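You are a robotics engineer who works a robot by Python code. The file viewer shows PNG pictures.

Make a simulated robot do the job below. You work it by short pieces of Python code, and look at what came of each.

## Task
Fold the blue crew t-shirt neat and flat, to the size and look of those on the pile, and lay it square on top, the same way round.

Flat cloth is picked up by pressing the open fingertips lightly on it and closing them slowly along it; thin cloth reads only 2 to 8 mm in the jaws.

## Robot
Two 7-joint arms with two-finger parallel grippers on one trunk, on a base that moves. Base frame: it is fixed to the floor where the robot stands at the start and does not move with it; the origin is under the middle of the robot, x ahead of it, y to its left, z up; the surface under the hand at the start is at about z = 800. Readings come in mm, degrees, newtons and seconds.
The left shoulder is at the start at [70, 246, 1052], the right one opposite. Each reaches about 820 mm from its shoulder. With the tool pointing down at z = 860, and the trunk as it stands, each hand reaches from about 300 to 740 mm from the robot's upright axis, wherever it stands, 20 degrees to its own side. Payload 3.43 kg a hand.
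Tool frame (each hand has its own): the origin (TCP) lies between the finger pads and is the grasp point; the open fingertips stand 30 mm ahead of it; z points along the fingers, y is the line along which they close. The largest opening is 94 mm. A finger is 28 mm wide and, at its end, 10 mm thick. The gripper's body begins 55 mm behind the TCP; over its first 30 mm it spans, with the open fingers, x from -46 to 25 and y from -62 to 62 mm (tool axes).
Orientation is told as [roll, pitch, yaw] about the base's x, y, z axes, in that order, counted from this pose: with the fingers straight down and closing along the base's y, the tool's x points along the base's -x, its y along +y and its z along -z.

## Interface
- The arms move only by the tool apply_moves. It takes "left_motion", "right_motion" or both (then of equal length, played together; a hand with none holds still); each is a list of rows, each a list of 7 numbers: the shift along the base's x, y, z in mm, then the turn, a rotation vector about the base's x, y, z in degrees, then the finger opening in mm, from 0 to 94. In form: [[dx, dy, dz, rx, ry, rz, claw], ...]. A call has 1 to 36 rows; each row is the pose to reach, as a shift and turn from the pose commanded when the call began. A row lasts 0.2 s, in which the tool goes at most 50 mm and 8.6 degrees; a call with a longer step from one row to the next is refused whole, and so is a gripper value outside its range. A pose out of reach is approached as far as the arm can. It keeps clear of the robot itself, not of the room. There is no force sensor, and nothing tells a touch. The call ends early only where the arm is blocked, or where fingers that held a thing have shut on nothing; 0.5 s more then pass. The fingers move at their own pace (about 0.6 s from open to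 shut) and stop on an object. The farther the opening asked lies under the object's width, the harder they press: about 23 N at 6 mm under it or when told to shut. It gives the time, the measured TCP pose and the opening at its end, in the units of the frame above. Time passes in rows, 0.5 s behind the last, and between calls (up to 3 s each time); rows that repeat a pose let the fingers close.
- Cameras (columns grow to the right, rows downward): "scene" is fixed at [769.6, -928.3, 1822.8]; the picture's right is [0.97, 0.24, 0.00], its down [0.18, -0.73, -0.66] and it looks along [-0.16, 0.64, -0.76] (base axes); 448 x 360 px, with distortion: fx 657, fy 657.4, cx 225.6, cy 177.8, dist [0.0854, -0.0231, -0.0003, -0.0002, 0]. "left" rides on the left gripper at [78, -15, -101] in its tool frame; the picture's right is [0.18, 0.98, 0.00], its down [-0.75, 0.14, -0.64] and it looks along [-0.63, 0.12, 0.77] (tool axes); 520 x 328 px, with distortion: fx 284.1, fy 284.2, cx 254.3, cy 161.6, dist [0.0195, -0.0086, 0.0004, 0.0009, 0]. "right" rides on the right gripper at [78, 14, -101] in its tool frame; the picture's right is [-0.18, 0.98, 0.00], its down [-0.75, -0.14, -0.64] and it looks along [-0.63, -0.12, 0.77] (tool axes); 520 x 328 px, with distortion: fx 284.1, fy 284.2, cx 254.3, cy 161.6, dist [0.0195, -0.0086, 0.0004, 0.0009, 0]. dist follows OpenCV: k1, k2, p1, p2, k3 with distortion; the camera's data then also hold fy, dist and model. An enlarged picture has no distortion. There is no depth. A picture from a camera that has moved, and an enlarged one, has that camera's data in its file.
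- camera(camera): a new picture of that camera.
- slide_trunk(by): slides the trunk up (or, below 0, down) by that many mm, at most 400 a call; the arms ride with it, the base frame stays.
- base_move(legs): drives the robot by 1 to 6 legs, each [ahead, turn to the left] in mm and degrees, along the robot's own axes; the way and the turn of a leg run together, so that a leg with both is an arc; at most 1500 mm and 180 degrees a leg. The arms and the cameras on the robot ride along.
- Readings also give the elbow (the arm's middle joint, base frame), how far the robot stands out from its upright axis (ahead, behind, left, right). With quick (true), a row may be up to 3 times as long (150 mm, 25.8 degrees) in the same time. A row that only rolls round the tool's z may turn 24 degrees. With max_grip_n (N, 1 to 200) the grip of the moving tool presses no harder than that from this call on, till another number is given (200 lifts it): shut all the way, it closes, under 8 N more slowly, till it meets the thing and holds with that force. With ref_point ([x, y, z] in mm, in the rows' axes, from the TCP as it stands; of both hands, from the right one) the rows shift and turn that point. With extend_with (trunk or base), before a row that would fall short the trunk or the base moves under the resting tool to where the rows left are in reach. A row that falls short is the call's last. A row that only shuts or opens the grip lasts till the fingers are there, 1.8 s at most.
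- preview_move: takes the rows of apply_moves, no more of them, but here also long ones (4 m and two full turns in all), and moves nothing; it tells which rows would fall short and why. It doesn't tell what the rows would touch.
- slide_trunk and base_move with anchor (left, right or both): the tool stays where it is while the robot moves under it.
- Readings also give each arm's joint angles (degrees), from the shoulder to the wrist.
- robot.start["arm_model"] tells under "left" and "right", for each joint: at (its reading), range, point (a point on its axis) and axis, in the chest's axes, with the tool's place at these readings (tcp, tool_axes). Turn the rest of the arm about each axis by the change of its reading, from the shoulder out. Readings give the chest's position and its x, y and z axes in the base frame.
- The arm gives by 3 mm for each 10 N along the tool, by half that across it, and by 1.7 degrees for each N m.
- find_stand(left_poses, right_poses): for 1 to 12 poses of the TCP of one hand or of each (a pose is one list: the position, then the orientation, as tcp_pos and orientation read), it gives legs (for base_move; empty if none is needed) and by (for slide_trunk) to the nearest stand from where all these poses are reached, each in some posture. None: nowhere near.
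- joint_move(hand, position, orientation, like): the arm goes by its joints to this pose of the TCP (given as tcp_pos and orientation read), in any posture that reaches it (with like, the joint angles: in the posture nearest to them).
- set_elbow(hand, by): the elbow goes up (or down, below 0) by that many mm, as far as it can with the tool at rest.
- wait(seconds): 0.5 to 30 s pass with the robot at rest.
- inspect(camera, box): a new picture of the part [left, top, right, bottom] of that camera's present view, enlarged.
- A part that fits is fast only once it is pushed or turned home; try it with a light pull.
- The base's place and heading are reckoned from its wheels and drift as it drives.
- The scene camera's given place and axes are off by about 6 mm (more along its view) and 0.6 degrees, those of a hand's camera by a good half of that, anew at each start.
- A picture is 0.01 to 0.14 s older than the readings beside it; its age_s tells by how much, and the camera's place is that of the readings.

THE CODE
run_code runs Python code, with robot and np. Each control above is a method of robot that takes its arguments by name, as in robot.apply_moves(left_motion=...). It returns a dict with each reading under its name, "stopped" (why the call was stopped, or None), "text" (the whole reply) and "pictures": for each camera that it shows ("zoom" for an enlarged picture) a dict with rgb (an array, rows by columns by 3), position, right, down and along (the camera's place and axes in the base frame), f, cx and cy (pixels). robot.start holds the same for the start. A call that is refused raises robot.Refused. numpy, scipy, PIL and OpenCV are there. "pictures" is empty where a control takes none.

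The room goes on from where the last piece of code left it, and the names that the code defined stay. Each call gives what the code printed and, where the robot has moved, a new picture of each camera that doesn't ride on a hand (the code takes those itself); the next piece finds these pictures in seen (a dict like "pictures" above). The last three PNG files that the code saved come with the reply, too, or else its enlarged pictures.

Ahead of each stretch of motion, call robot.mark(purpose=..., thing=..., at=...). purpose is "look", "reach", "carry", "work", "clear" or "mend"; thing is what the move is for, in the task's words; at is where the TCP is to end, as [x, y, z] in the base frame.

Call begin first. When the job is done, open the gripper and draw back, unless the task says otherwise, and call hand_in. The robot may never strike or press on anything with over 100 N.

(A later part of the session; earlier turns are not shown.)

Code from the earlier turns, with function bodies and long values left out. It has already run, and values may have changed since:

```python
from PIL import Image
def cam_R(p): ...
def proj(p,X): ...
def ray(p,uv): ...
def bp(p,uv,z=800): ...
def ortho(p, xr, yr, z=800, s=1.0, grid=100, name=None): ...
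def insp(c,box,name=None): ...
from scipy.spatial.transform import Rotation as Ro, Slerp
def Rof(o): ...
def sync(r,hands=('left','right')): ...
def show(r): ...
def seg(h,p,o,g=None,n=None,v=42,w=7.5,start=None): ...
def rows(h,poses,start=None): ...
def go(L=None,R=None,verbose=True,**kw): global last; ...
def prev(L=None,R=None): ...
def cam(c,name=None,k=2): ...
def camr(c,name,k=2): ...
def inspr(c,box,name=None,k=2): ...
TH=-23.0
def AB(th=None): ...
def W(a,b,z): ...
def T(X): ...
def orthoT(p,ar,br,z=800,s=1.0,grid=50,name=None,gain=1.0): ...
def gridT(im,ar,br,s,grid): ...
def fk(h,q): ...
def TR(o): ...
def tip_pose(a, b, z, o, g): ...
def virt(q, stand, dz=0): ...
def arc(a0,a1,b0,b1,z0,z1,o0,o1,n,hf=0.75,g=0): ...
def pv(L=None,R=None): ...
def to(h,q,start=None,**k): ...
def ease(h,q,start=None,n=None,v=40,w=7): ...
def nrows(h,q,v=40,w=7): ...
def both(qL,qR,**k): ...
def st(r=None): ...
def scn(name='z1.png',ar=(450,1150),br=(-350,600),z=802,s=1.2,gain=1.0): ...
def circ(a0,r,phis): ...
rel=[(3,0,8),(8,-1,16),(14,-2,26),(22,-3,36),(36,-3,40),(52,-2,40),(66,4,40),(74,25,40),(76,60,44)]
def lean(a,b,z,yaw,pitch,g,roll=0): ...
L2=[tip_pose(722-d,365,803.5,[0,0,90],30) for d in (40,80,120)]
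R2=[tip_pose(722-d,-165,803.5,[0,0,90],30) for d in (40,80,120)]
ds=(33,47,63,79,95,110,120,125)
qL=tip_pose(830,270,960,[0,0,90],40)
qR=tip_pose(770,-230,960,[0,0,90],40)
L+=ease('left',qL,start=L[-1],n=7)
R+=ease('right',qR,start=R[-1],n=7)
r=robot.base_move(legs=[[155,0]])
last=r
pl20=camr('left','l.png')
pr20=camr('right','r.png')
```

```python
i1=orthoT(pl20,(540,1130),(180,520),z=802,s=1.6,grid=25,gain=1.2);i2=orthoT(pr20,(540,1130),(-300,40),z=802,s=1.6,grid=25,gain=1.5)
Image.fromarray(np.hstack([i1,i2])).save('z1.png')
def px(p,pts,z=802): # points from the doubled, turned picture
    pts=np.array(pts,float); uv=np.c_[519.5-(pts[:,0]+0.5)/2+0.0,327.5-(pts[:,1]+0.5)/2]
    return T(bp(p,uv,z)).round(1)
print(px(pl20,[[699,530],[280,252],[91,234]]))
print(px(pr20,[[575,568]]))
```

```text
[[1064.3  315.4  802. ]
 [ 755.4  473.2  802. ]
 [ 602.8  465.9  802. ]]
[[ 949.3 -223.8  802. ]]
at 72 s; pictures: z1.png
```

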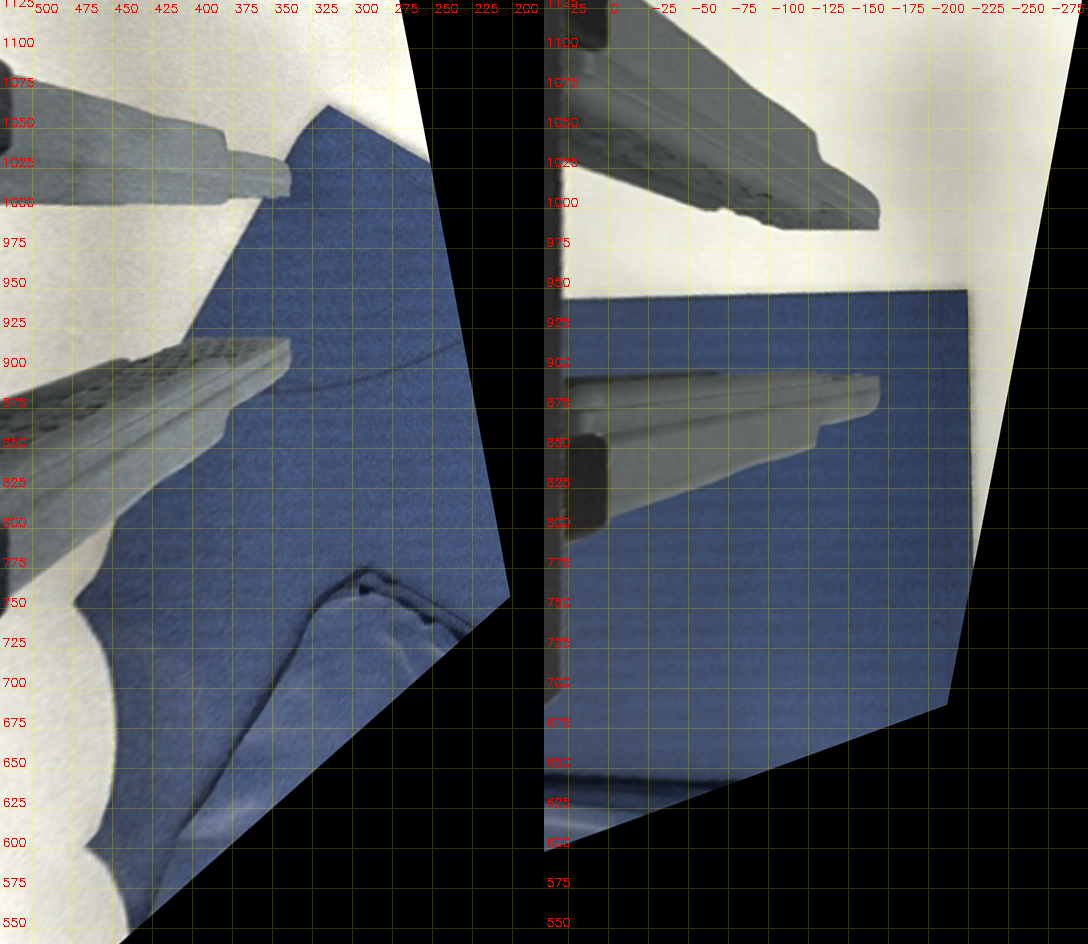

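```python
qL=tip_pose(1039,305,825,[0,0,90],34); qR=tip_pose(925.5,-209,825,[0,0,90],35)
La,Ra=both(qL,qR,v=36)
La+=[tip_pose(1039,305,809,[0,0,90],34),tip_pose(1039,305,800.7,[0,0,90],34)]
Ra+=[tip_pose(925.5,-209,809,[0,0,90],35),tip_pose(925.5,-209,800.7,[0,0,90],35)]
n=7
Lc=[tip_pose(1039-15*i/n,305,800.7,[0,0,90],34*(1-i/n)) for i in range(1,n+1)]; Lc+=Lc[-1:]
Rc=[tip_pose(925.5-15*i/n,-209,800.7,[0,0,90],35*(1-i/n)) for i in range(1,n+1)]; Rc+=Rc[-1:]
up=[(0.02,0.07),(0.09,0.2),(0.2,0.35),(0.33,0.5),(0.47,0.64),(0.61,0.77),(0.75,0.88),(0.88,0.96),(1,1)]
dn=[(0.13,0.96),(0.27,0.82),(0.41,0.67),(0.55,0.52),(0.68,0.38),(0.8,0.26),(0.89,0.17),(0.96,0.11),(1,0.085)]
Lf=[lean(1024-198*u,305-5*u,802+185*v,90,0,0) for u,v in up]
Rf=[lean(910-71*u,-209-1*u,802+66*v,90,0,0) for u,v in up]
for u,v in dn:
    a=826-179*u; Lf.append(lean(a,300-5*u,min(985,802+192-(821-a)),90,12*u,0))
    a=839-63*u; Rf.append(lean(a,-210-2*u,min(867,802+72-(837-a)),90,0,0))
print([T(q['p']+30*q['R'].apply([0,0,-1])).round(0).tolist() for q in Lf[8:]])
Lr=[lean(647-da,295,819+dz,90,12+da*0.22,g) for da,dz,g in rel]; Rr_=[lean(776-da,-212,813+dz,90,0,g) for da,dz,g in rel]
t=pv(La+Lc[-1:]+Lf+Lr[::2],Ra+Rc[-1:]+Rf+Rr_[::2]); print(t)
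if 'every' in t:
    robot.mark(purpose='reach',thing='far sleeve tip and far hem corner of the blue t-shirt',at=[float(x) for x in La[-1]['p']])
    go(La,Ra,verbose=False); st()
    pl21=camr('left','l.png'); pr21=camr('right','r.png')
```

```text
[[826.0, 300.0, 987.0], [803.0, 299.0, 976.0], [778.0, 299.0, 951.0], [753.0, 298.0, 926.0], [728.0, 297.0, 901.0], [704.0, 297.0, 877.0], [683.0, 296.0, 856.0], [667.0, 296.0, 840.0], [654.0, 295.0, 827.0], [647.0, 295.0, 820.0]]
every row is in reach
left tip [1037.3  305.3  803.2] cmd [1039.   305.   800.7] ori [-0.3  0.  90.1] open 32.8 elbow [ 716.  293. 1121.] J [ 84.  -0. -10.  16.  34. -80. 110.]
right tip [ 923.6 -208.6  803. ] cmd [ 925.5 -209.   800.7] ori [-0.1  0.3 89.8] open 33.6 elbow [ 707. -247. 1276.] J [115.  10.   9.  81. -11. -42. -65.]
base [362.5  40.2   0. ] 0.5 chest z 1181.9 t 74.1 None
at 74 s; pictures: scene, l.png, r.png
```

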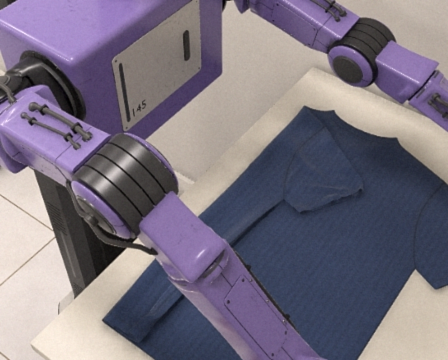

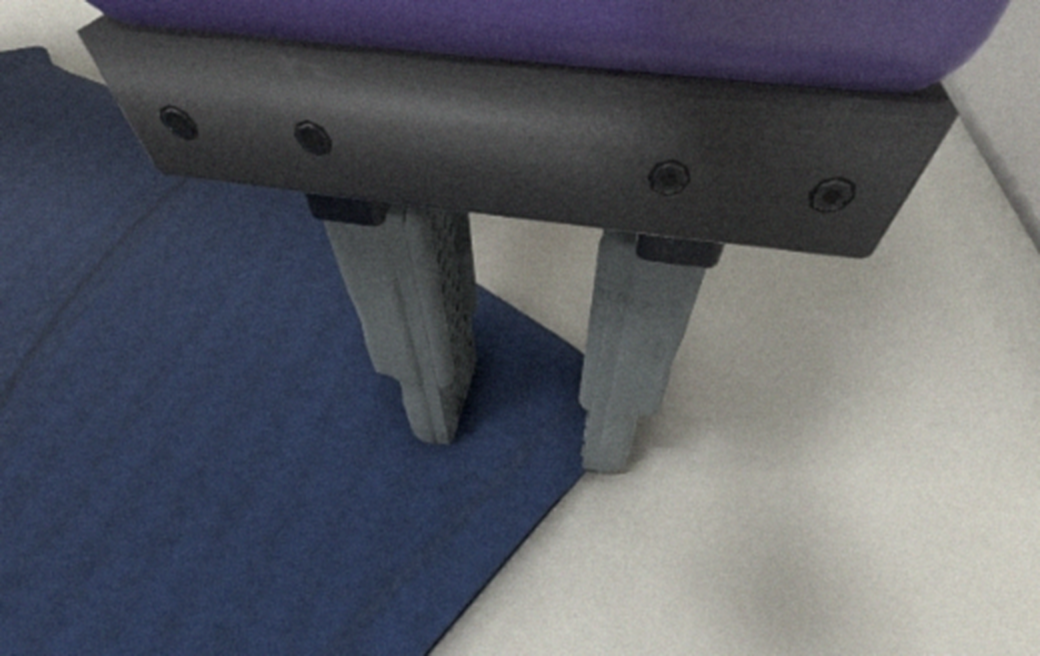

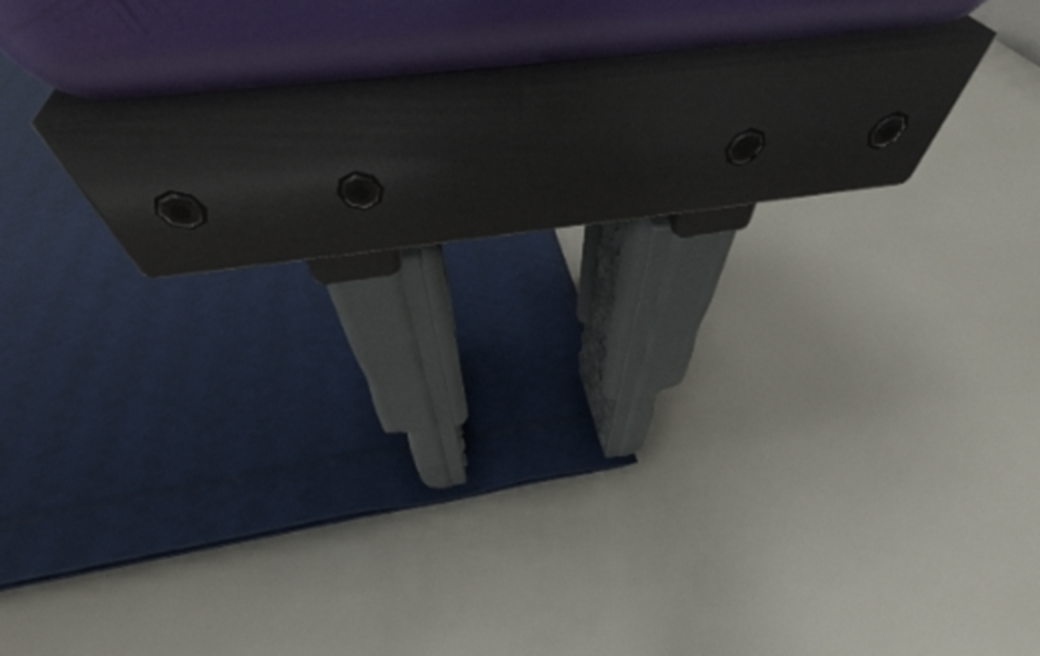

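```python
robot.mark(purpose='work',thing='pinch and fold the far side of the blue t-shirt in',at=[float(x) for x in Lf[-1]['p']])
go(Lc,Rc,verbose=False); st()
if last['left_opening']>1.5 and last['right_opening']>1.5:
    go(Lf[:12],Rf[:12],verbose=False); st()
    pl22=camr('left','l.png'); pr22=camr('right','r.png'); sc22=scn()
```

```text
left tip [1023.1  305.   803.5] cmd [1024.   305.   800.7] ori [-0.5  0.1 90.1] open 3.5 elbow [ 722.  283. 1174.] J [ 94.  -3. -11.  37.  32. -68. 103.]
right tip [ 908.9 -208.4  803. ] cmd [ 910.5 -209.   800.7] ori [-0.4  0.2 89.9] open 4.6 elbow [ 704. -248. 1286.] J [117.  10.   8.  86. -12. -39. -65.]
base [362.5  40.2   0. ] 0.5 chest z 1181.8 t 76.0 None
left tip [750.7 298.2 927.2] cmd [752.6 297.9 925.6] ori [ 4.7  0.  90. ] open 3.2 elbow [ 587.  244. 1424.] J [153. -10.  -5. 126.  29. -40.  83.]
right tip [ 810.9 -210.6  851.6] cmd [ 813.2 -210.8  850.2] ori [-0.2  0.2 89.8] open 4.6 elbow [ 655. -249. 1367.] J [136.   9.   4. 114. -17. -27. -64.]
base [362.5  40.2   0. ] 0.5 chest z 1181.9 t 78.9 None
at 80 s; pictures: scene, l.png, r.png, z1.png
```

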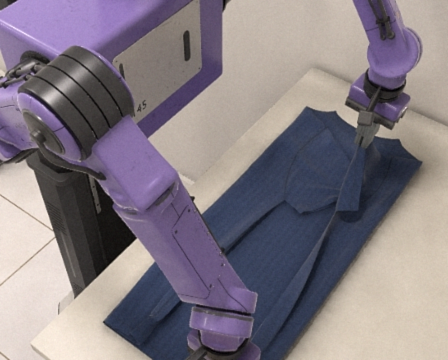

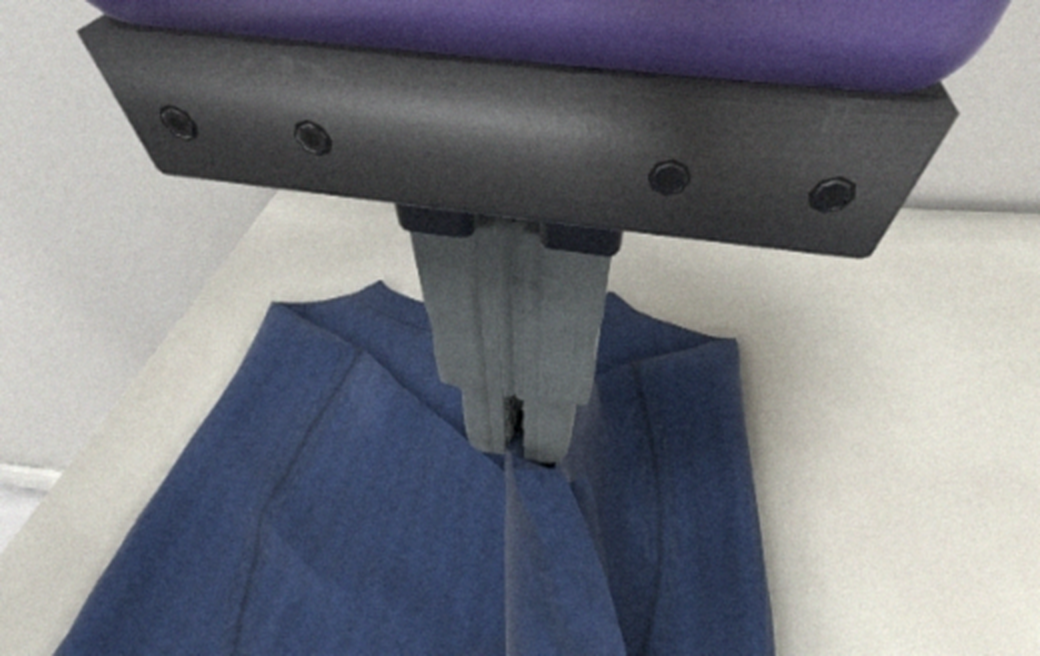

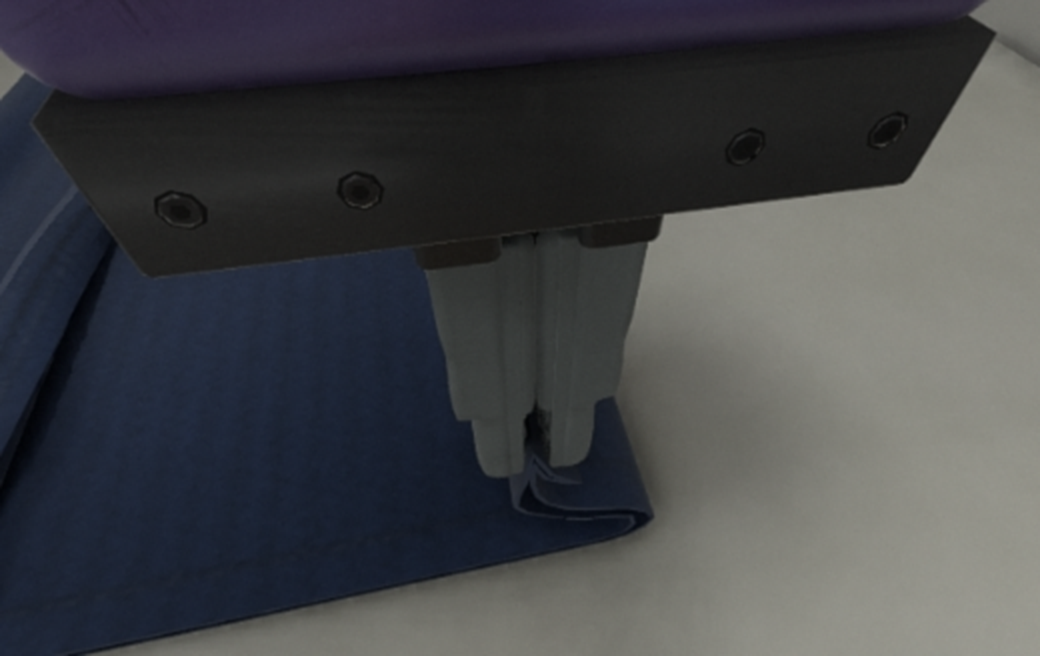

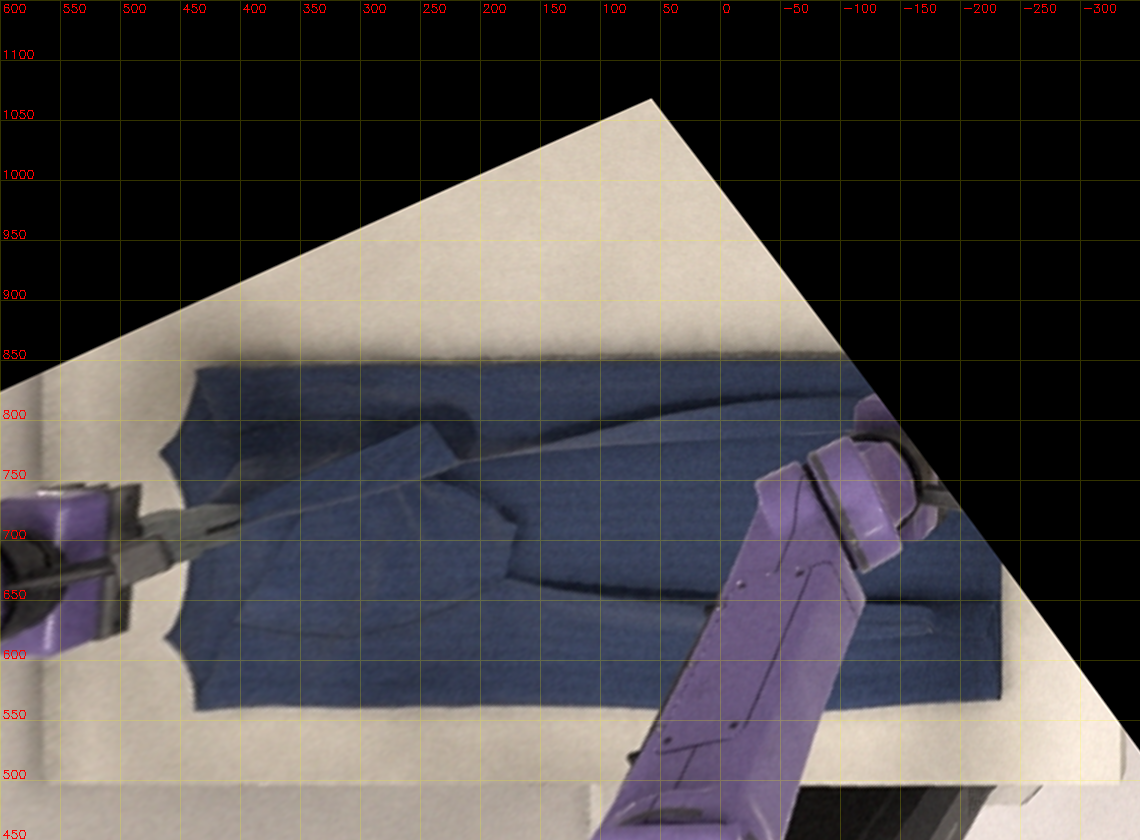

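```python
def shift(q,da=0,db=0,dz=0): return dict(p=q['p']+W(da,db,dz),R=q['R'],g=q['g'])
m=len(Lf[12:])
L=[shift(q,-13*min(1,(i+1)/3)) for i,q in enumerate(Lf[12:])]; R=[shift(q,-22*min(1,(i+1)/3)) for i,q in enumerate(Rf[12:])]
print(pv(L,R))
go(L,R,verbose=False); st()
pl23=camr('left','l.png'); pr23=camr('right','r.png'); sc23=scn(ar=(480,950),br=(-300,520),s=1.4)
```

```text
every row is in reach
left tip [632.5 295.1 821.1] cmd [634. 295. 820.] ori [12.   0.  90.1] open 3.5 elbow [ 653.  268. 1370.] J [136.  -4.  -2. 137.  27. -14.  71.]
right tip [ 752.8 -212.2  814.2] cmd [ 754. -212.  813.] ori [-0.3  0.2 89.8] open 4.6 elbow [ 665. -231. 1358.] J [133.   6.   1. 124. -22. -12. -65.]
base [362.5  40.2   0. ] 0.5 chest z 1181.9 t 81.4 None
at 82 s; pictures: scene, l.png, r.png, z1.png
```

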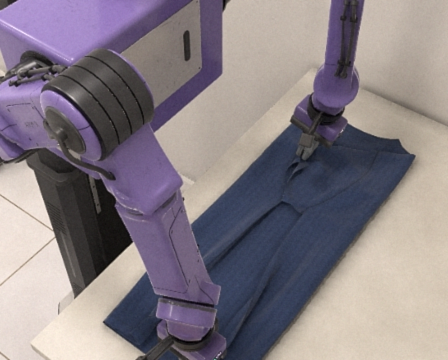

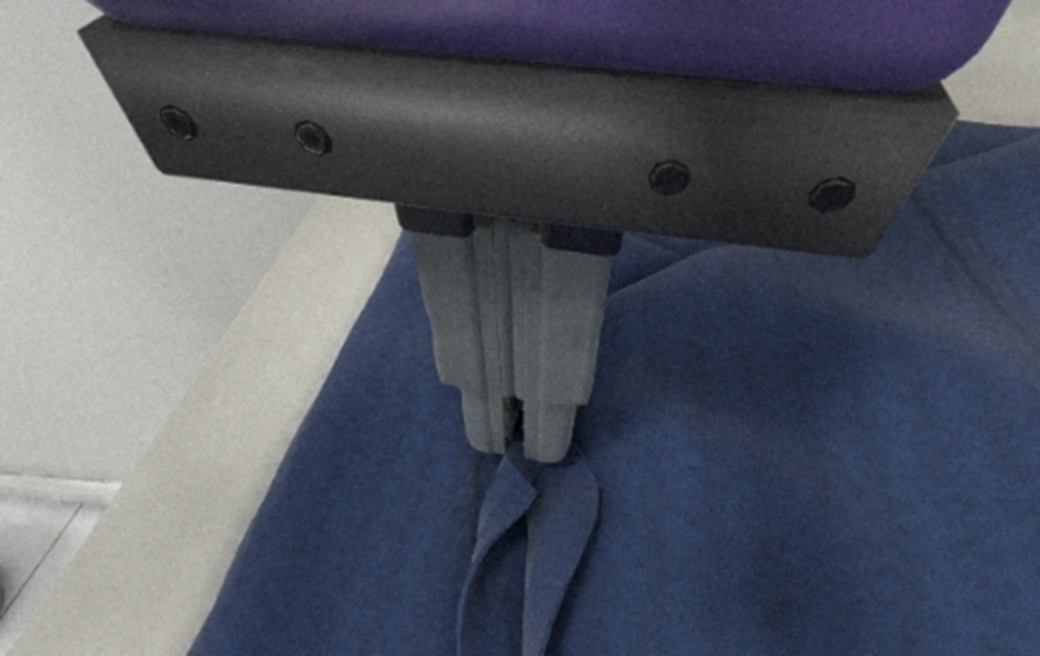

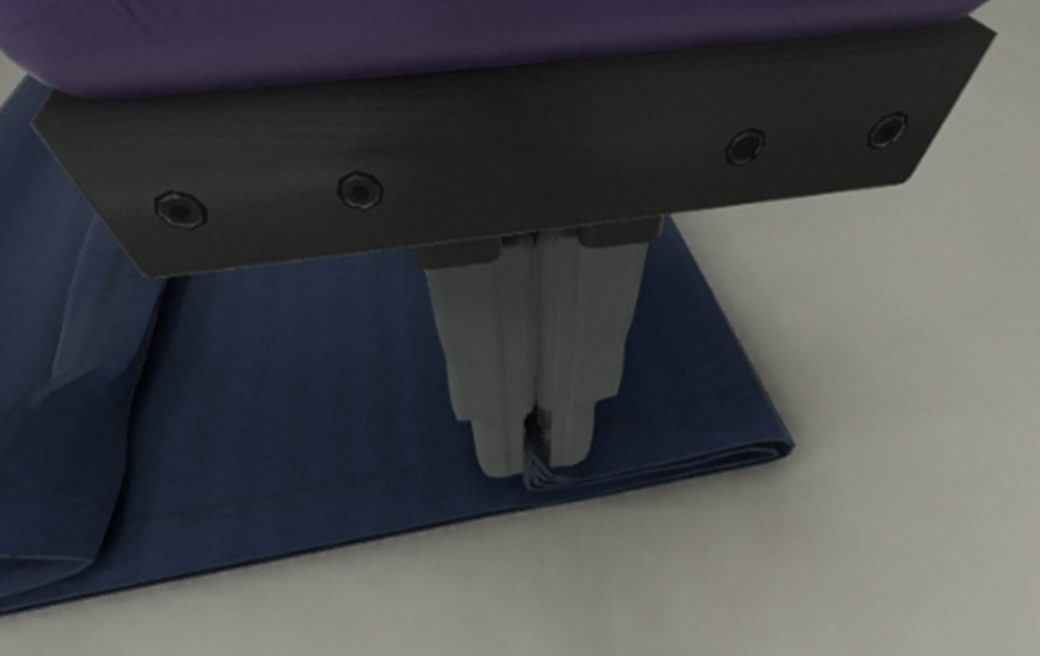

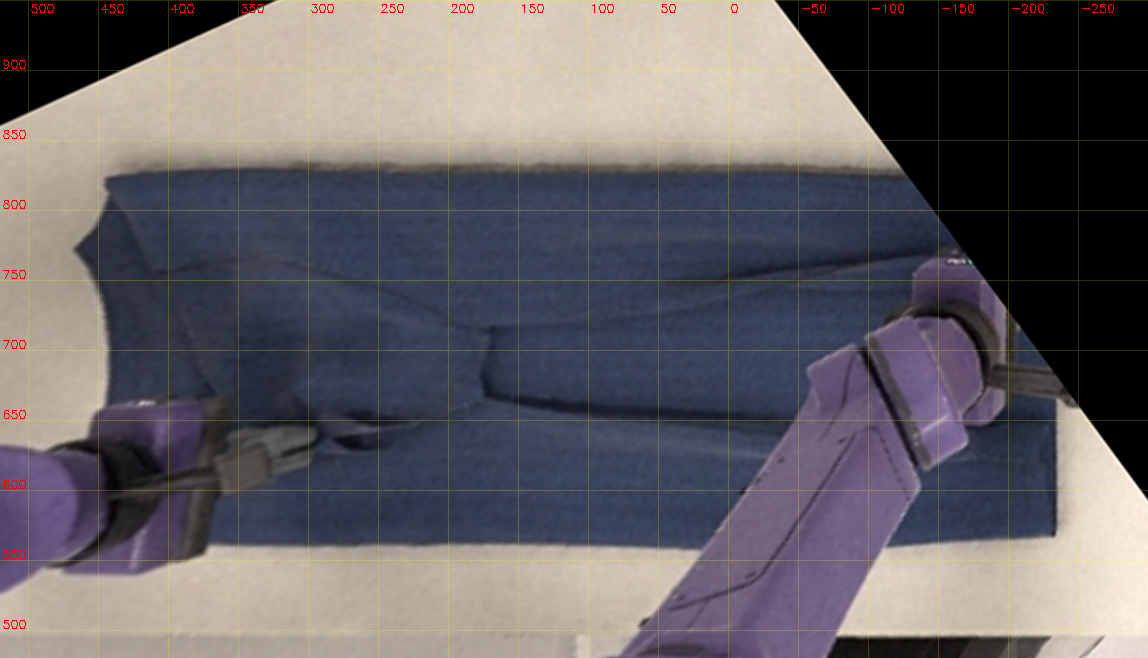

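```python
print(px(pr23,[[795,447]],805))
rel2=[(3,0,8),(8,-1,16),(14,-2,26),(21,-2,34),(33,-2,36),(46,0,36),(56,8,36),(60,30,36),(56,65,36)]
Lr=[lean(634-da,295,820+dz,90,12+da*0.25,g) for da,dz,g in rel2]; Rr_=[lean(754-da,-212,814+dz,90,0,g) for da,dz,g in rel2]
print(pv(Lr,Rr_))
robot.mark(purpose='clear',thing='far fold of the blue t-shirt',at=[float(x) for x in Lr[-1]['p']])
go(Lr,Rr_,verbose=False); st()
pl24=camr('left','l.png'); pr24=camr('right','r.png'); sc24=scn(ar=(480,950),br=(-300,520),s=1.4,gain=1.3)
```

```text
[[ 823.9 -228.5  805. ]]
every row is in reach
left tip [576.9 295.  885.9] cmd [578. 295. 885.] ori [25.9  0.  90.2] open 34.5 elbow [ 608.  237. 1408.] J [148. -11.  -3. 142.  30. -39.  81.]
right tip [ 696.4 -211.9  880.6] cmd [ 698. -212.  879.] ori [-0.3  0.2 89.9] open 36.8 elbow [ 597. -235. 1421.] J [152.   6.  -1. 140. -22. -14. -64.]
base [362.5  40.2   0. ] 0.5 chest z 1181.8 t 84.2 None
at 84 s; pictures: scene, l.png, r.png, z1.png
```

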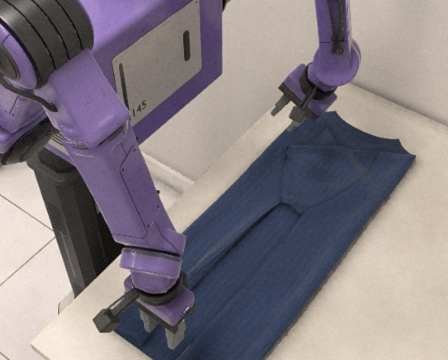

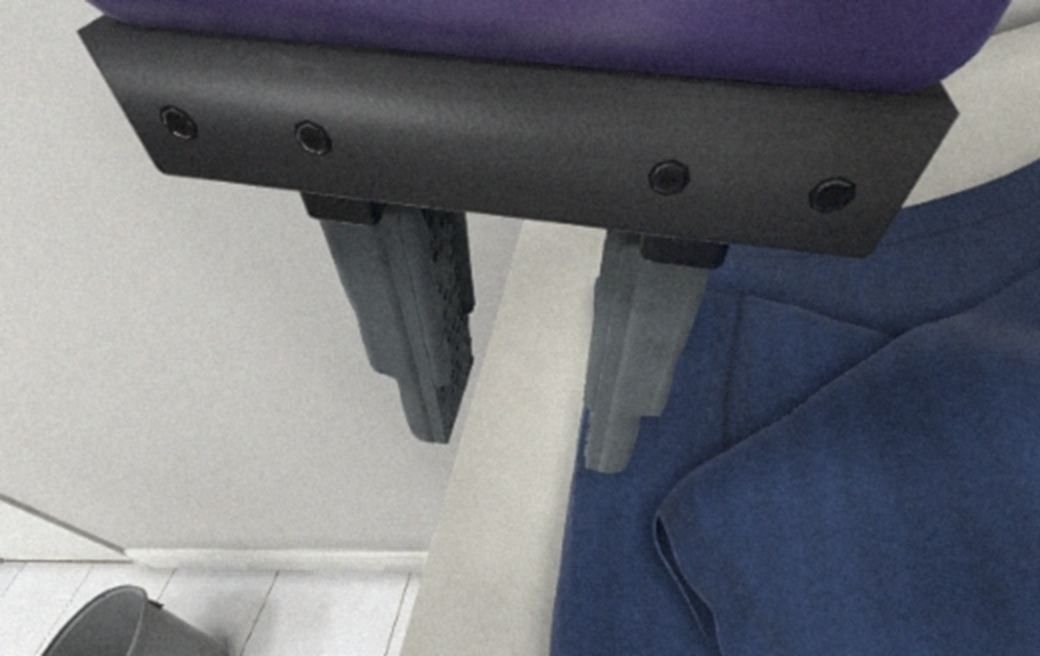

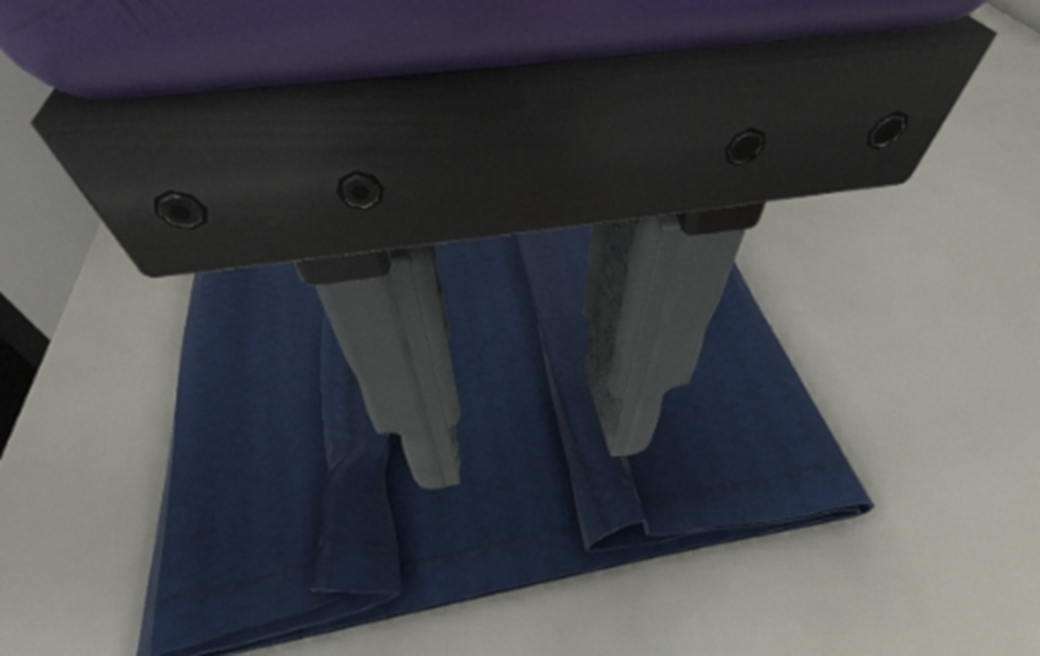

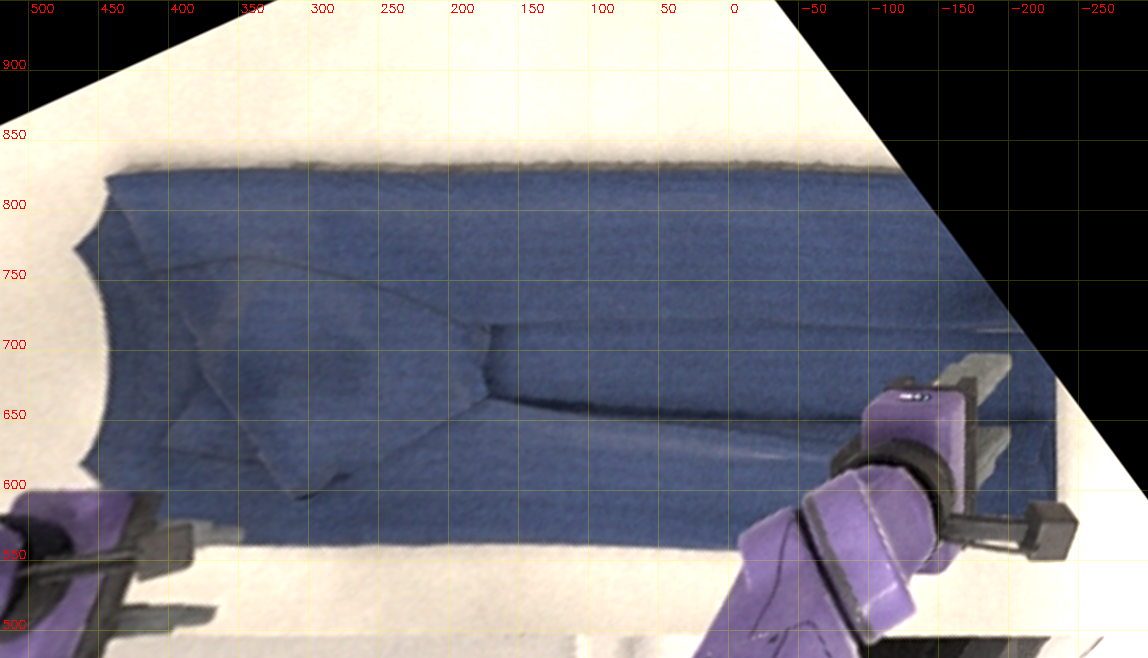

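```python
print('bin',[T(bp(pl24,np.array([[519.5-100/2,327.5-600/2]]),z)).round(0).tolist() for z in (250,350)],[T(bp(pl24,np.array([[519.5-160/2,327.5-605/2]]),z)).round(0).tolist() for z in (250,350)])
def stand_after(legs,s=None):
    if s is None:
        x,y,h=last['robot x, y, heading']; ab=T(np.array([x,y,0.])); s=(ab[0],ab[1],h-TH)
    a,b,h=s
    for d,t in legs:
        c=d*np.sinc(np.radians(t)/2/np.pi); a+=c*np.cos(np.radians(h+t/2)); b+=c*np.sin(np.radians(h+t/2)); h+=t
    return (round(a,1),round(b,1),round(h,1))
def half(u):  # u 0..1 along the fold
    b=400+(-180-400)*u; z=805+320*(1-abs(2*u-1))
    return lean(797+10*u,b,z,0,0,0),lean(564+14*u,b,z,0,0,0)
for legs in ([[-60,20]],[[-60,30]],[[-100,20]],[[-100,30]],[[-60,40]],[[-130,25]],[[-130,15]]):
    s=stand_after(legs)
    L=[lean(797,420,900,0,0,40),lean(797,420,803,0,0,40)]+[half(u)[0] for u in (0.1,0.2,0.3,0.4,0.5,0.6,0.7,0.8,0.9,1)]
    R=[lean(564,420,900,0,0,40),lean(564,420,803,0,0,40)]+[half(u)[1] for u in (0.1,0.2,0.3,0.4,0.5,0.6,0.7,0.8,0.9,1)]
    a={'left_motion':rows('left',[virt(q,s) for q in L]),'right_motion':rows('right',[virt(q,s) for q in R])}
    import re
    t=robot.preview_move(**a)['text']
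    print(legs,s,re.sub(r'; (no clear|another|the last pose|with extend)[^\n]*','',t).replace('\n',' | '))
```

```text
bin [[[-782.0, 387.0, 250.0]], [[-591.0, 364.0, 350.0]]] [[[-572.0, 388.0, 250.0]], [[-409.0, 365.0, 350.0]]]
[[-60, 20]] (np.float64(303.8), np.float64(29.4), 20.5) left hand would fall short: row 9, 10, 11, 12 (row 9: joint 2 at its end (1 is at the shoulder); short by 9.0 mm and 0.0 degrees | right hand would fall short: row 1, 2, 3, 9, 10, 11, 12 (row 1: the arm would meet the robot's body; short by 76.0 mm and 16.0 degrees
[[-60, 30]] (np.float64(305.3), np.float64(24.4), 30.5) left hand would fall short: row 7, 8, 9, 10, 11, 12 (row 7: the arm would meet the robot's body; short by 76.0 mm and 0.0 degrees | right hand would fall short: row 1, 2, 8, 9, 10, 11, 12 (row 1: the arm would meet the robot's body; short by 21.0 mm and 5.0 degrees
[[-100, 20]] (np.float64(264.7), np.float64(22.1), 20.5) left hand would fall short: row 2, 3, 7, 9, 10, 11, 12 (row 2: the arm would meet the other arm; short by 27.0 mm and 0.0 degrees | right hand would fall short: row 1, 2, 3, 9, 10, 11, 12 (row 1: the arm would meet the robot's body; short by 76.0 mm and 16.0 degrees
[[-100, 30]] (np.float64(267.2), np.float64(13.8), 30.5) left hand would fall short: row 1, 2, 6, 7, 8, 9, 10, 11, 12 (row 1: the arm would meet the other arm; short by 12.0 mm and 3.0 degrees | right hand would fall short: row 1, 2, 5, 6, 9, 10, 11, 12 (row 1: the arm would meet the robot's body; short by 17.0 mm and 4.0 degrees
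[[-60, 40]] (np.float64(307.4), np.float64(19.6), 40.5) left hand would fall short: row 1, 2, 6, 7, 8, 9, 10, 11, 12 (row 1: the arm would meet the other arm; short by 39.0 mm and 10.0 degrees | right hand would fall short: row 1, 5, 6, 8, 9, 10, 11, 12 (row 1: the arm would meet the other arm; short by 124.0 mm and 39.0 degrees
[[-130, 25]] (np.float64(236.8), np.float64(11.2), 25.5) left hand would fall short: row 1, 2, 3, 6, 7, 8, 9, 10, 11, 12 (row 1: the arm would meet the other arm; short by 22.0 mm and 6.0 degrees | right hand would fall short: row 1, 2, 3, 4, 5, 6, 9, 10, 11, 12 (row 1: joint 2 at its end (1 is at the shoulder); short by 30.0 mm and 7.0 degrees
[[-130, 15]] (np.float64(234.1), np.float64(22.2), 15.5) left hand would fall short: row 9, 10, 11, 12 (row 9: the arm would meet the robot's body; short by 76.0 mm and 0.0 degrees | right hand would fall short: row 1, 2, 3, 10, 11, 12 (row 1: joint 2 at its end (1 is at the shoulder); short by 79.0 mm and 15.0 degrees
at 84 s; pictures: scene
```

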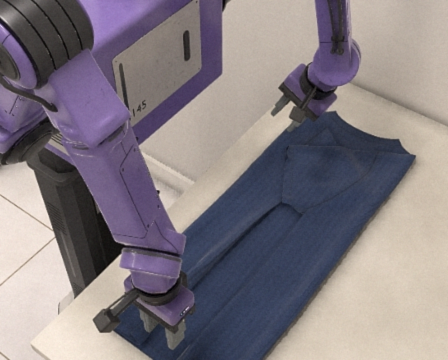

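```python
import time
def neutral(h):
    x,y,hd=last['robot x, y, heading']; Rb=Ro.from_euler('z',hd,degrees=True)
    return dict(p=Rb.apply([480,150 if h=='left' else -150,1000.])+[x,y,0],R=Rb,g=40)
def test(L,R,s,dz=0):
    L=[neutral('left')]+[virt(q,s,dz) for q in L]; R=[neutral('right')]+[virt(q,s,dz) for q in R]
    t=robot.preview_move(left_motion=rows('left',L),right_motion=rows('right',R))['text']
    if 'every' in t: return 'ok'
    return ' | '.join(m.group(1)[0]+' '+m.group(2)+' '+m.group(3)[:28]+' '+m.group(4) for m in re.finditer(r'(left|right) hand would fall short: row ([\d, ]+) \(row \d+: ([^;]*); short by ([\d.]+)',t))
t0=time.time()
for a0 in (170,220,270):
  for b0 in (120,170,220):
    for h in (0,10,20):
        L=[lean(797,420,900,0,0,40),lean(797,420,803,0,0,40)]+[half(u)[0] for u in (0.1,0.3,0.5)]
        R=[lean(564,420,900,0,0,40),lean(564,420,803,0,0,40)]+[half(u)[1] for u in (0.1,0.3,0.5)]
        print((a0,b0,h),test(L,R,(a0,b0,h)))
print(time.time()-t0)
```

```text
(170, 120, 0) l 6 the arm is stretched 20.0 | r 2, 3, 4 the arm would meet the robot 113.0
(170, 120, 10) l 3, 4, 5, 6 the arm would meet the other 58.0 | r 2, 3, 4 the arm would meet the robot 45.0
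(170, 120, 20) l 2, 3, 4, 5, 6 the arm would meet the other 38.0 | r 2 the arm would meet the other 34.0
(170, 170, 0) l 6 the arm would meet the robot 68.0 | r 2, 3, 4 the arm would meet the robot 58.0
(170, 170, 10) l 5, 6 the arm would meet the other 51.0
(170, 170, 20) l 2, 3, 4, 5, 6 the arm would meet the other 32.0 | r 3 the arm would meet the other 86.0
(170, 220, 0) l 6 the arm would meet the robot 122.0 | r 2 the arm would meet the robot 7.0
(170, 220, 10) l 5, 6 the arm is stretched 98.0
(170, 220, 20) l 2, 3, 4, 5, 6 the arm would meet the other 33.0 | r 2 the arm would meet the other 14.0
(220, 120, 0) r 2, 3, 4 the arm would meet the robot 116.0
(220, 120, 10) l 6 the arm would meet the robot 26.0 | r 2, 3 the arm would meet the robot 52.0
(220, 120, 20) l 6 the arm would meet the robot 147.0
(220, 170, 0) r 2, 3, 4 the arm would meet the robot 65.0
(220, 170, 10) l 6 the arm would meet the robot 76.0
(220, 170, 20) l 5, 6 joint 2 at its end (1 is at  22.0
(220, 220, 0) l 6 joint 2 at its end (1 is at  32.0 | r 2 the arm would meet the robot 10.0
(220, 220, 10) l 6 joint 2 at its end (1 is at  130.0
(220, 220, 20) l 5, 6 the arm would meet the robot 105.0
(270, 120, 0) r 2, 3, 4 the arm would meet the robot 129.0
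(270, 120, 10) r 2, 3 the arm would meet the robot 65.0
(270, 120, 20) l 6 joint 2 at its end (1 is at  43.0
(270, 170, 0) r 2, 3, 4 the arm would meet the robot 81.0
(270, 170, 10) l 6 the arm would meet the robot 11.0 | r 2 the arm would meet the robot 19.0
(270, 170, 20) l 6 the arm would meet the robot 105.0
(270, 220, 0) r 2 the arm would meet the robot 22.0
(270, 220, 10) l 6 the arm would meet the robot 63.0
(270, 220, 20) l 6 joint 2 at its end (1 is at  162.0 | r 6 joint 4 at its end (1 is at  152.0
13.098533391952515
at 84 s; pictures: scene
```

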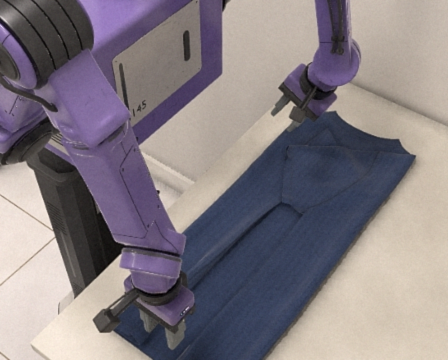

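```python
us=(0.2,0.3,0.4,0.5,0.6,0.7,0.8,0.9,1)
for a0,b0 in ((250,90),(250,130),(290,110),(210,130)):
    for h in (25,15,0,-10,-20,-30,-40):
        if h>0:
            L=[lean(797,420,900,0,0,40),lean(797,420,803,0,0,40)]+[half(u)[0] for u in (0.1,0.2,0.3,0.4,0.5,0.6)]
            R=[lean(564,420,900,0,0,40),lean(564,420,803,0,0,40)]+[half(u)[1] for u in (0.1,0.2,0.3,0.4,0.5,0.6)]
        else:
            L=[half(u)[0] for u in us[::-1]]; R=[half(u)[1] for u in us[::-1]]
        print((a0,b0,h),test(L,R,(a0,b0,h)))
```

```text
(250, 90, 25) l 7, 8, 9 the arm would meet the robot 30.0 | r 9 joint 4 at its end (1 is at  18.0
(250, 90, 15) l 3, 8, 9 the arm would meet the other 3.0 | r 2, 3 the arm would meet the robot 52.0
(250, 90, 0) l 2, 3, 4 joint 2 at its end (1 is at  136.0
(250, 90, -10) l 2, 3 joint 2 at its end (1 is at  77.0 | r 10 the arm would meet the robot 61.0
(250, 90, -20) l 2 joint 2 at its end (1 is at  22.0 | r 9, 10 the arm would meet the robot 31.0
(250, 90, -30) r 8, 9, 10 the arm would meet the robot 22.0
(250, 90, -40) r 7, 8, 9, 10 the arm would meet the robot 22.0
(250, 130, 25) l 7, 8, 9 the arm would meet the robot 76.0 | r 9 joint 4 at its end (1 is at  50.0
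(250, 130, 15) l 8, 9 the arm would meet the robot 43.0 | r 2 the arm would meet the robot 9.0
(250, 130, 0) l 2, 3, 4, 5 joint 2 at its end (1 is at  172.0
(250, 130, -10) l 2, 3, 4 joint 2 at its end (1 is at  112.0
(250, 130, -20) l 2, 3 joint 2 at its end (1 is at  57.0 | r 10 the arm would meet the robot 76.0
(250, 130, -30) l 2 the arm is stretched 6.0 | r 9, 10 the arm would meet the robot 43.0
(250, 130, -40) r 8, 9, 10 the arm would meet the robot 43.0
(290, 110, 25) l 8, 9 the arm would meet the robot 65.0 | r 9 joint 4 at its end (1 is at  60.0
(290, 110, 15) l 9 the arm would meet the robot 11.0 | r 2, 3, 9 the arm would meet the robot 52.0
(290, 110, 0) l 2, 3, 4 the arm would meet the robot 133.0 | r 3, 4, 5, 6, 7, 8, 9 joint 4 at its end (1 is at  52.0
(290, 110, -10) l 2, 3 joint 2 at its end (1 is at  73.0 | r 10 the arm would meet the robot 16.0
(290, 110, -20) l 2 the arm would meet the robot 15.0 | r 9, 10 the arm would meet the robot 73.0
(290, 110, -30) r 8, 9, 10 the arm would meet the robot 65.0
(290, 110, -40) r 7, 8, 9, 10 the arm would meet the robot 35.0
(210, 130, 25) l 2, 3, 4, 5, 6, 7, 8, 9 the arm would meet the other 23.0 | r 4, 9 the arm would meet the other 74.0
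(210, 130, 15) l 7, 8, 9 joint 2 at its end (1 is at  22.0
(210, 130, 0) l 2, 3, 4, 5, 6 joint 2 at its end (1 is at  193.0
(210, 130, -10) l 2, 3, 4 joint 2 at its end (1 is at  136.0 | r 10 the arm would meet the robot 8.0
(210, 130, -20) l 2, 3 joint 2 at its end (1 is at  82.0 | r 10 the arm would meet the robot 84.0
(210, 130, -30) l 2 the arm is stretched 32.0 | r 9, 10 the arm would meet the robot 73.0
(210, 130, -40) r 7, 8, 9, 10 the arm would meet the robot 11.0
at 84 s; pictures: scene
```

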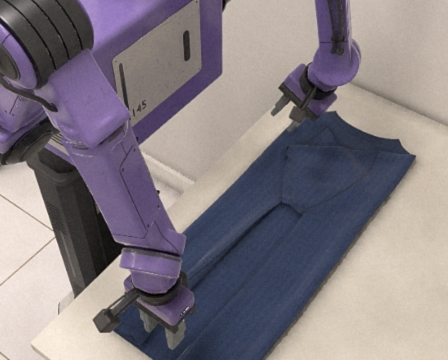

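```python
for a0,b0,h in ((265,70,24),(265,70,27),(275,85,23),(275,85,26),(260,95,22),(290,60,28),(280,100,22),(280,100,25)):
    L=[lean(797,400,900,0,0,40),lean(797,412,803,0,0,40)]+[half(u)[0] for u in (0.1,0.2,0.3,0.35,0.4)]
    R=[lean(564,400,900,0,0,40),lean(564,412,803,0,0,40)]+[half(u)[1] for u in (0.1,0.2,0.3,0.35,0.4)]
    s1=test(L,R,(a0,b0,h))
    us=(0.3,0.35,0.4,0.5,0.6,0.65,0.7)
    s2=test([half(u)[0] for u in us],[half(u)[1] for u in us],(a0,b0,-4))
    us=(0.6,0.65,0.7,0.8,0.9,1,1.05,1.1)
    s3=test([lean(807,400-580*u,805+max(0,320*(1-abs(2*u-1))),0,0,0) for u in us],[lean(578,400-580*u,805+max(0,320*(1-abs(2*u-1))),0,0,0) for u in us],(a0,b0,-36))
    print((a0,b0,h),s1,'//',s2,'//',s3)
```

```text
(265, 70, 24) ok // ok // ok
(265, 70, 27) ok // ok // ok
(275, 85, 23) ok // ok // ok
(275, 85, 26) ok // ok // ok
(260, 95, 22) ok // ok // ok
(290, 60, 28) ok // ok // ok
(280, 100, 22) ok // ok // ok
(280, 100, 25) ok // ok // ok
at 84 s; pictures: scene
```

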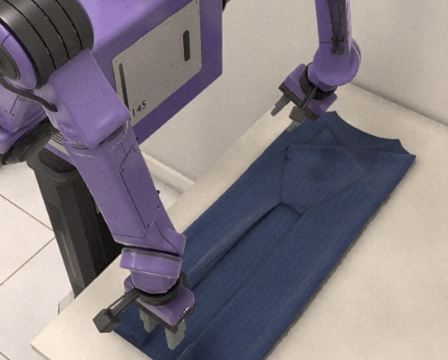

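```python
for a0,b0,h in ((280,40,28),(280,40,31),(295,40,31),(295,40,34),(280,52,29),(265,52,29),(295,52,29)):
    L=[lean(797,400,900,0,0,40),lean(797,415,803,0,0,40)]+[half(u)[0] for u in (0.1,0.2,0.3,0.35,0.4)]
    R=[lean(564,400,900,0,0,40),lean(564,415,803,0,0,40)]+[half(u)[1] for u in (0.1,0.2,0.3,0.35,0.4)]
    print((a0,b0,h),test(L,R,(a0,b0,h)))
```

```text
(280, 40, 28) r 2 the arm would meet the robot 6.0
(280, 40, 31) l 8 the arm would meet the robot 18.0
(295, 40, 31) ok
(295, 40, 34) l 8 the arm would meet the robot 20.0
(280, 52, 29) ok
(265, 52, 29) l 8 the arm would meet the robot 31.0
(295, 52, 29) ok
at 84 s; pictures: scene
```

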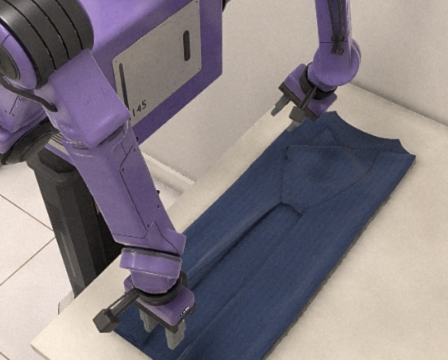

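```python
legs=[[-84,-25],[0,53]]; s=stand_after(legs); print(s)
qL=virt(lean(797,392,930,0,0,38),s); qR=virt(lean(572,385,930,0,0,38),s)
L,R=both(qL,qR,w=7.2)
# bow the path upward a little at the start
for i in range(len(L)):
    dz=35*np.sin(np.pi*(i+1)/len(L)); L[i]=shift(L[i],dz=dz); R[i]=shift(R[i],dz=dz)
t=pv(L,R); print(len(L),t)
if 'every' in t:
    robot.mark(purpose='reach',thing='shoulder corners of the blue t-shirt',at=[float(x) for x in W(797,392,960)])
    go(L,R,verbose=False); st()
    r=robot.base_move(legs=legs); last=r; sync(r); st()
    pl25=camr('left','l.png'); pr25=camr('right','r.png')
    i1=orthoT(pl25,(500,950),(250,560),z=804,s=1.8,grid=25,gain=1.2);i2=orthoT(pr25,(500,950),(250,560),z=804,s=1.8,grid=25,gain=1.5)
    Image.fromarray(np.hstack([i1,i2])).save('z1.png')
```

```text
(np.float64(281.0), np.float64(57.6), 28.5)
17 every row is in reach
left tip [973.5  93.2 930.8] cmd [975.1  93.2 930. ] ori [  0.1   0.2 -28.2] open 37.4 elbow [ 700.  239. 1281.] J [115.  -8.  28.  57.  -4. -74.  23.]
right tip [771.2 193.7 931.6] cmd [773.1 192.7 930. ] ori [  0.1   0.  -28.1] open 36.8 elbow [ 683.  -99. 1292.] J [117. -16.  59.  78. -32. -73. 126.]
base [362.5  40.2   0. ] 0.5 chest z 1182.3 t 89.8 None
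left tip [799.8 386.8 930.8] cmd [799.8 386.8 930.8] ori [-0.2  0.2 -0.5] open 37.4 elbow [ 491.  390. 1281.] J [115.  -7.  28.  57.  -4. -74.  23.]
right tip [574.4 381.9 930.7] cmd [574.4 381.9 930.7] ori [-0.1  0.  -0.4] open 36.8 elbow [ 631.   83. 1292.] J [117. -16.  59.  78. -32. -73. 126.]
base [280.6  60.1   0. ] 27.9 chest z 1182.3 t 94.0 None
at 94 s; pictures: scene, l.png, r.png, z1.png
```

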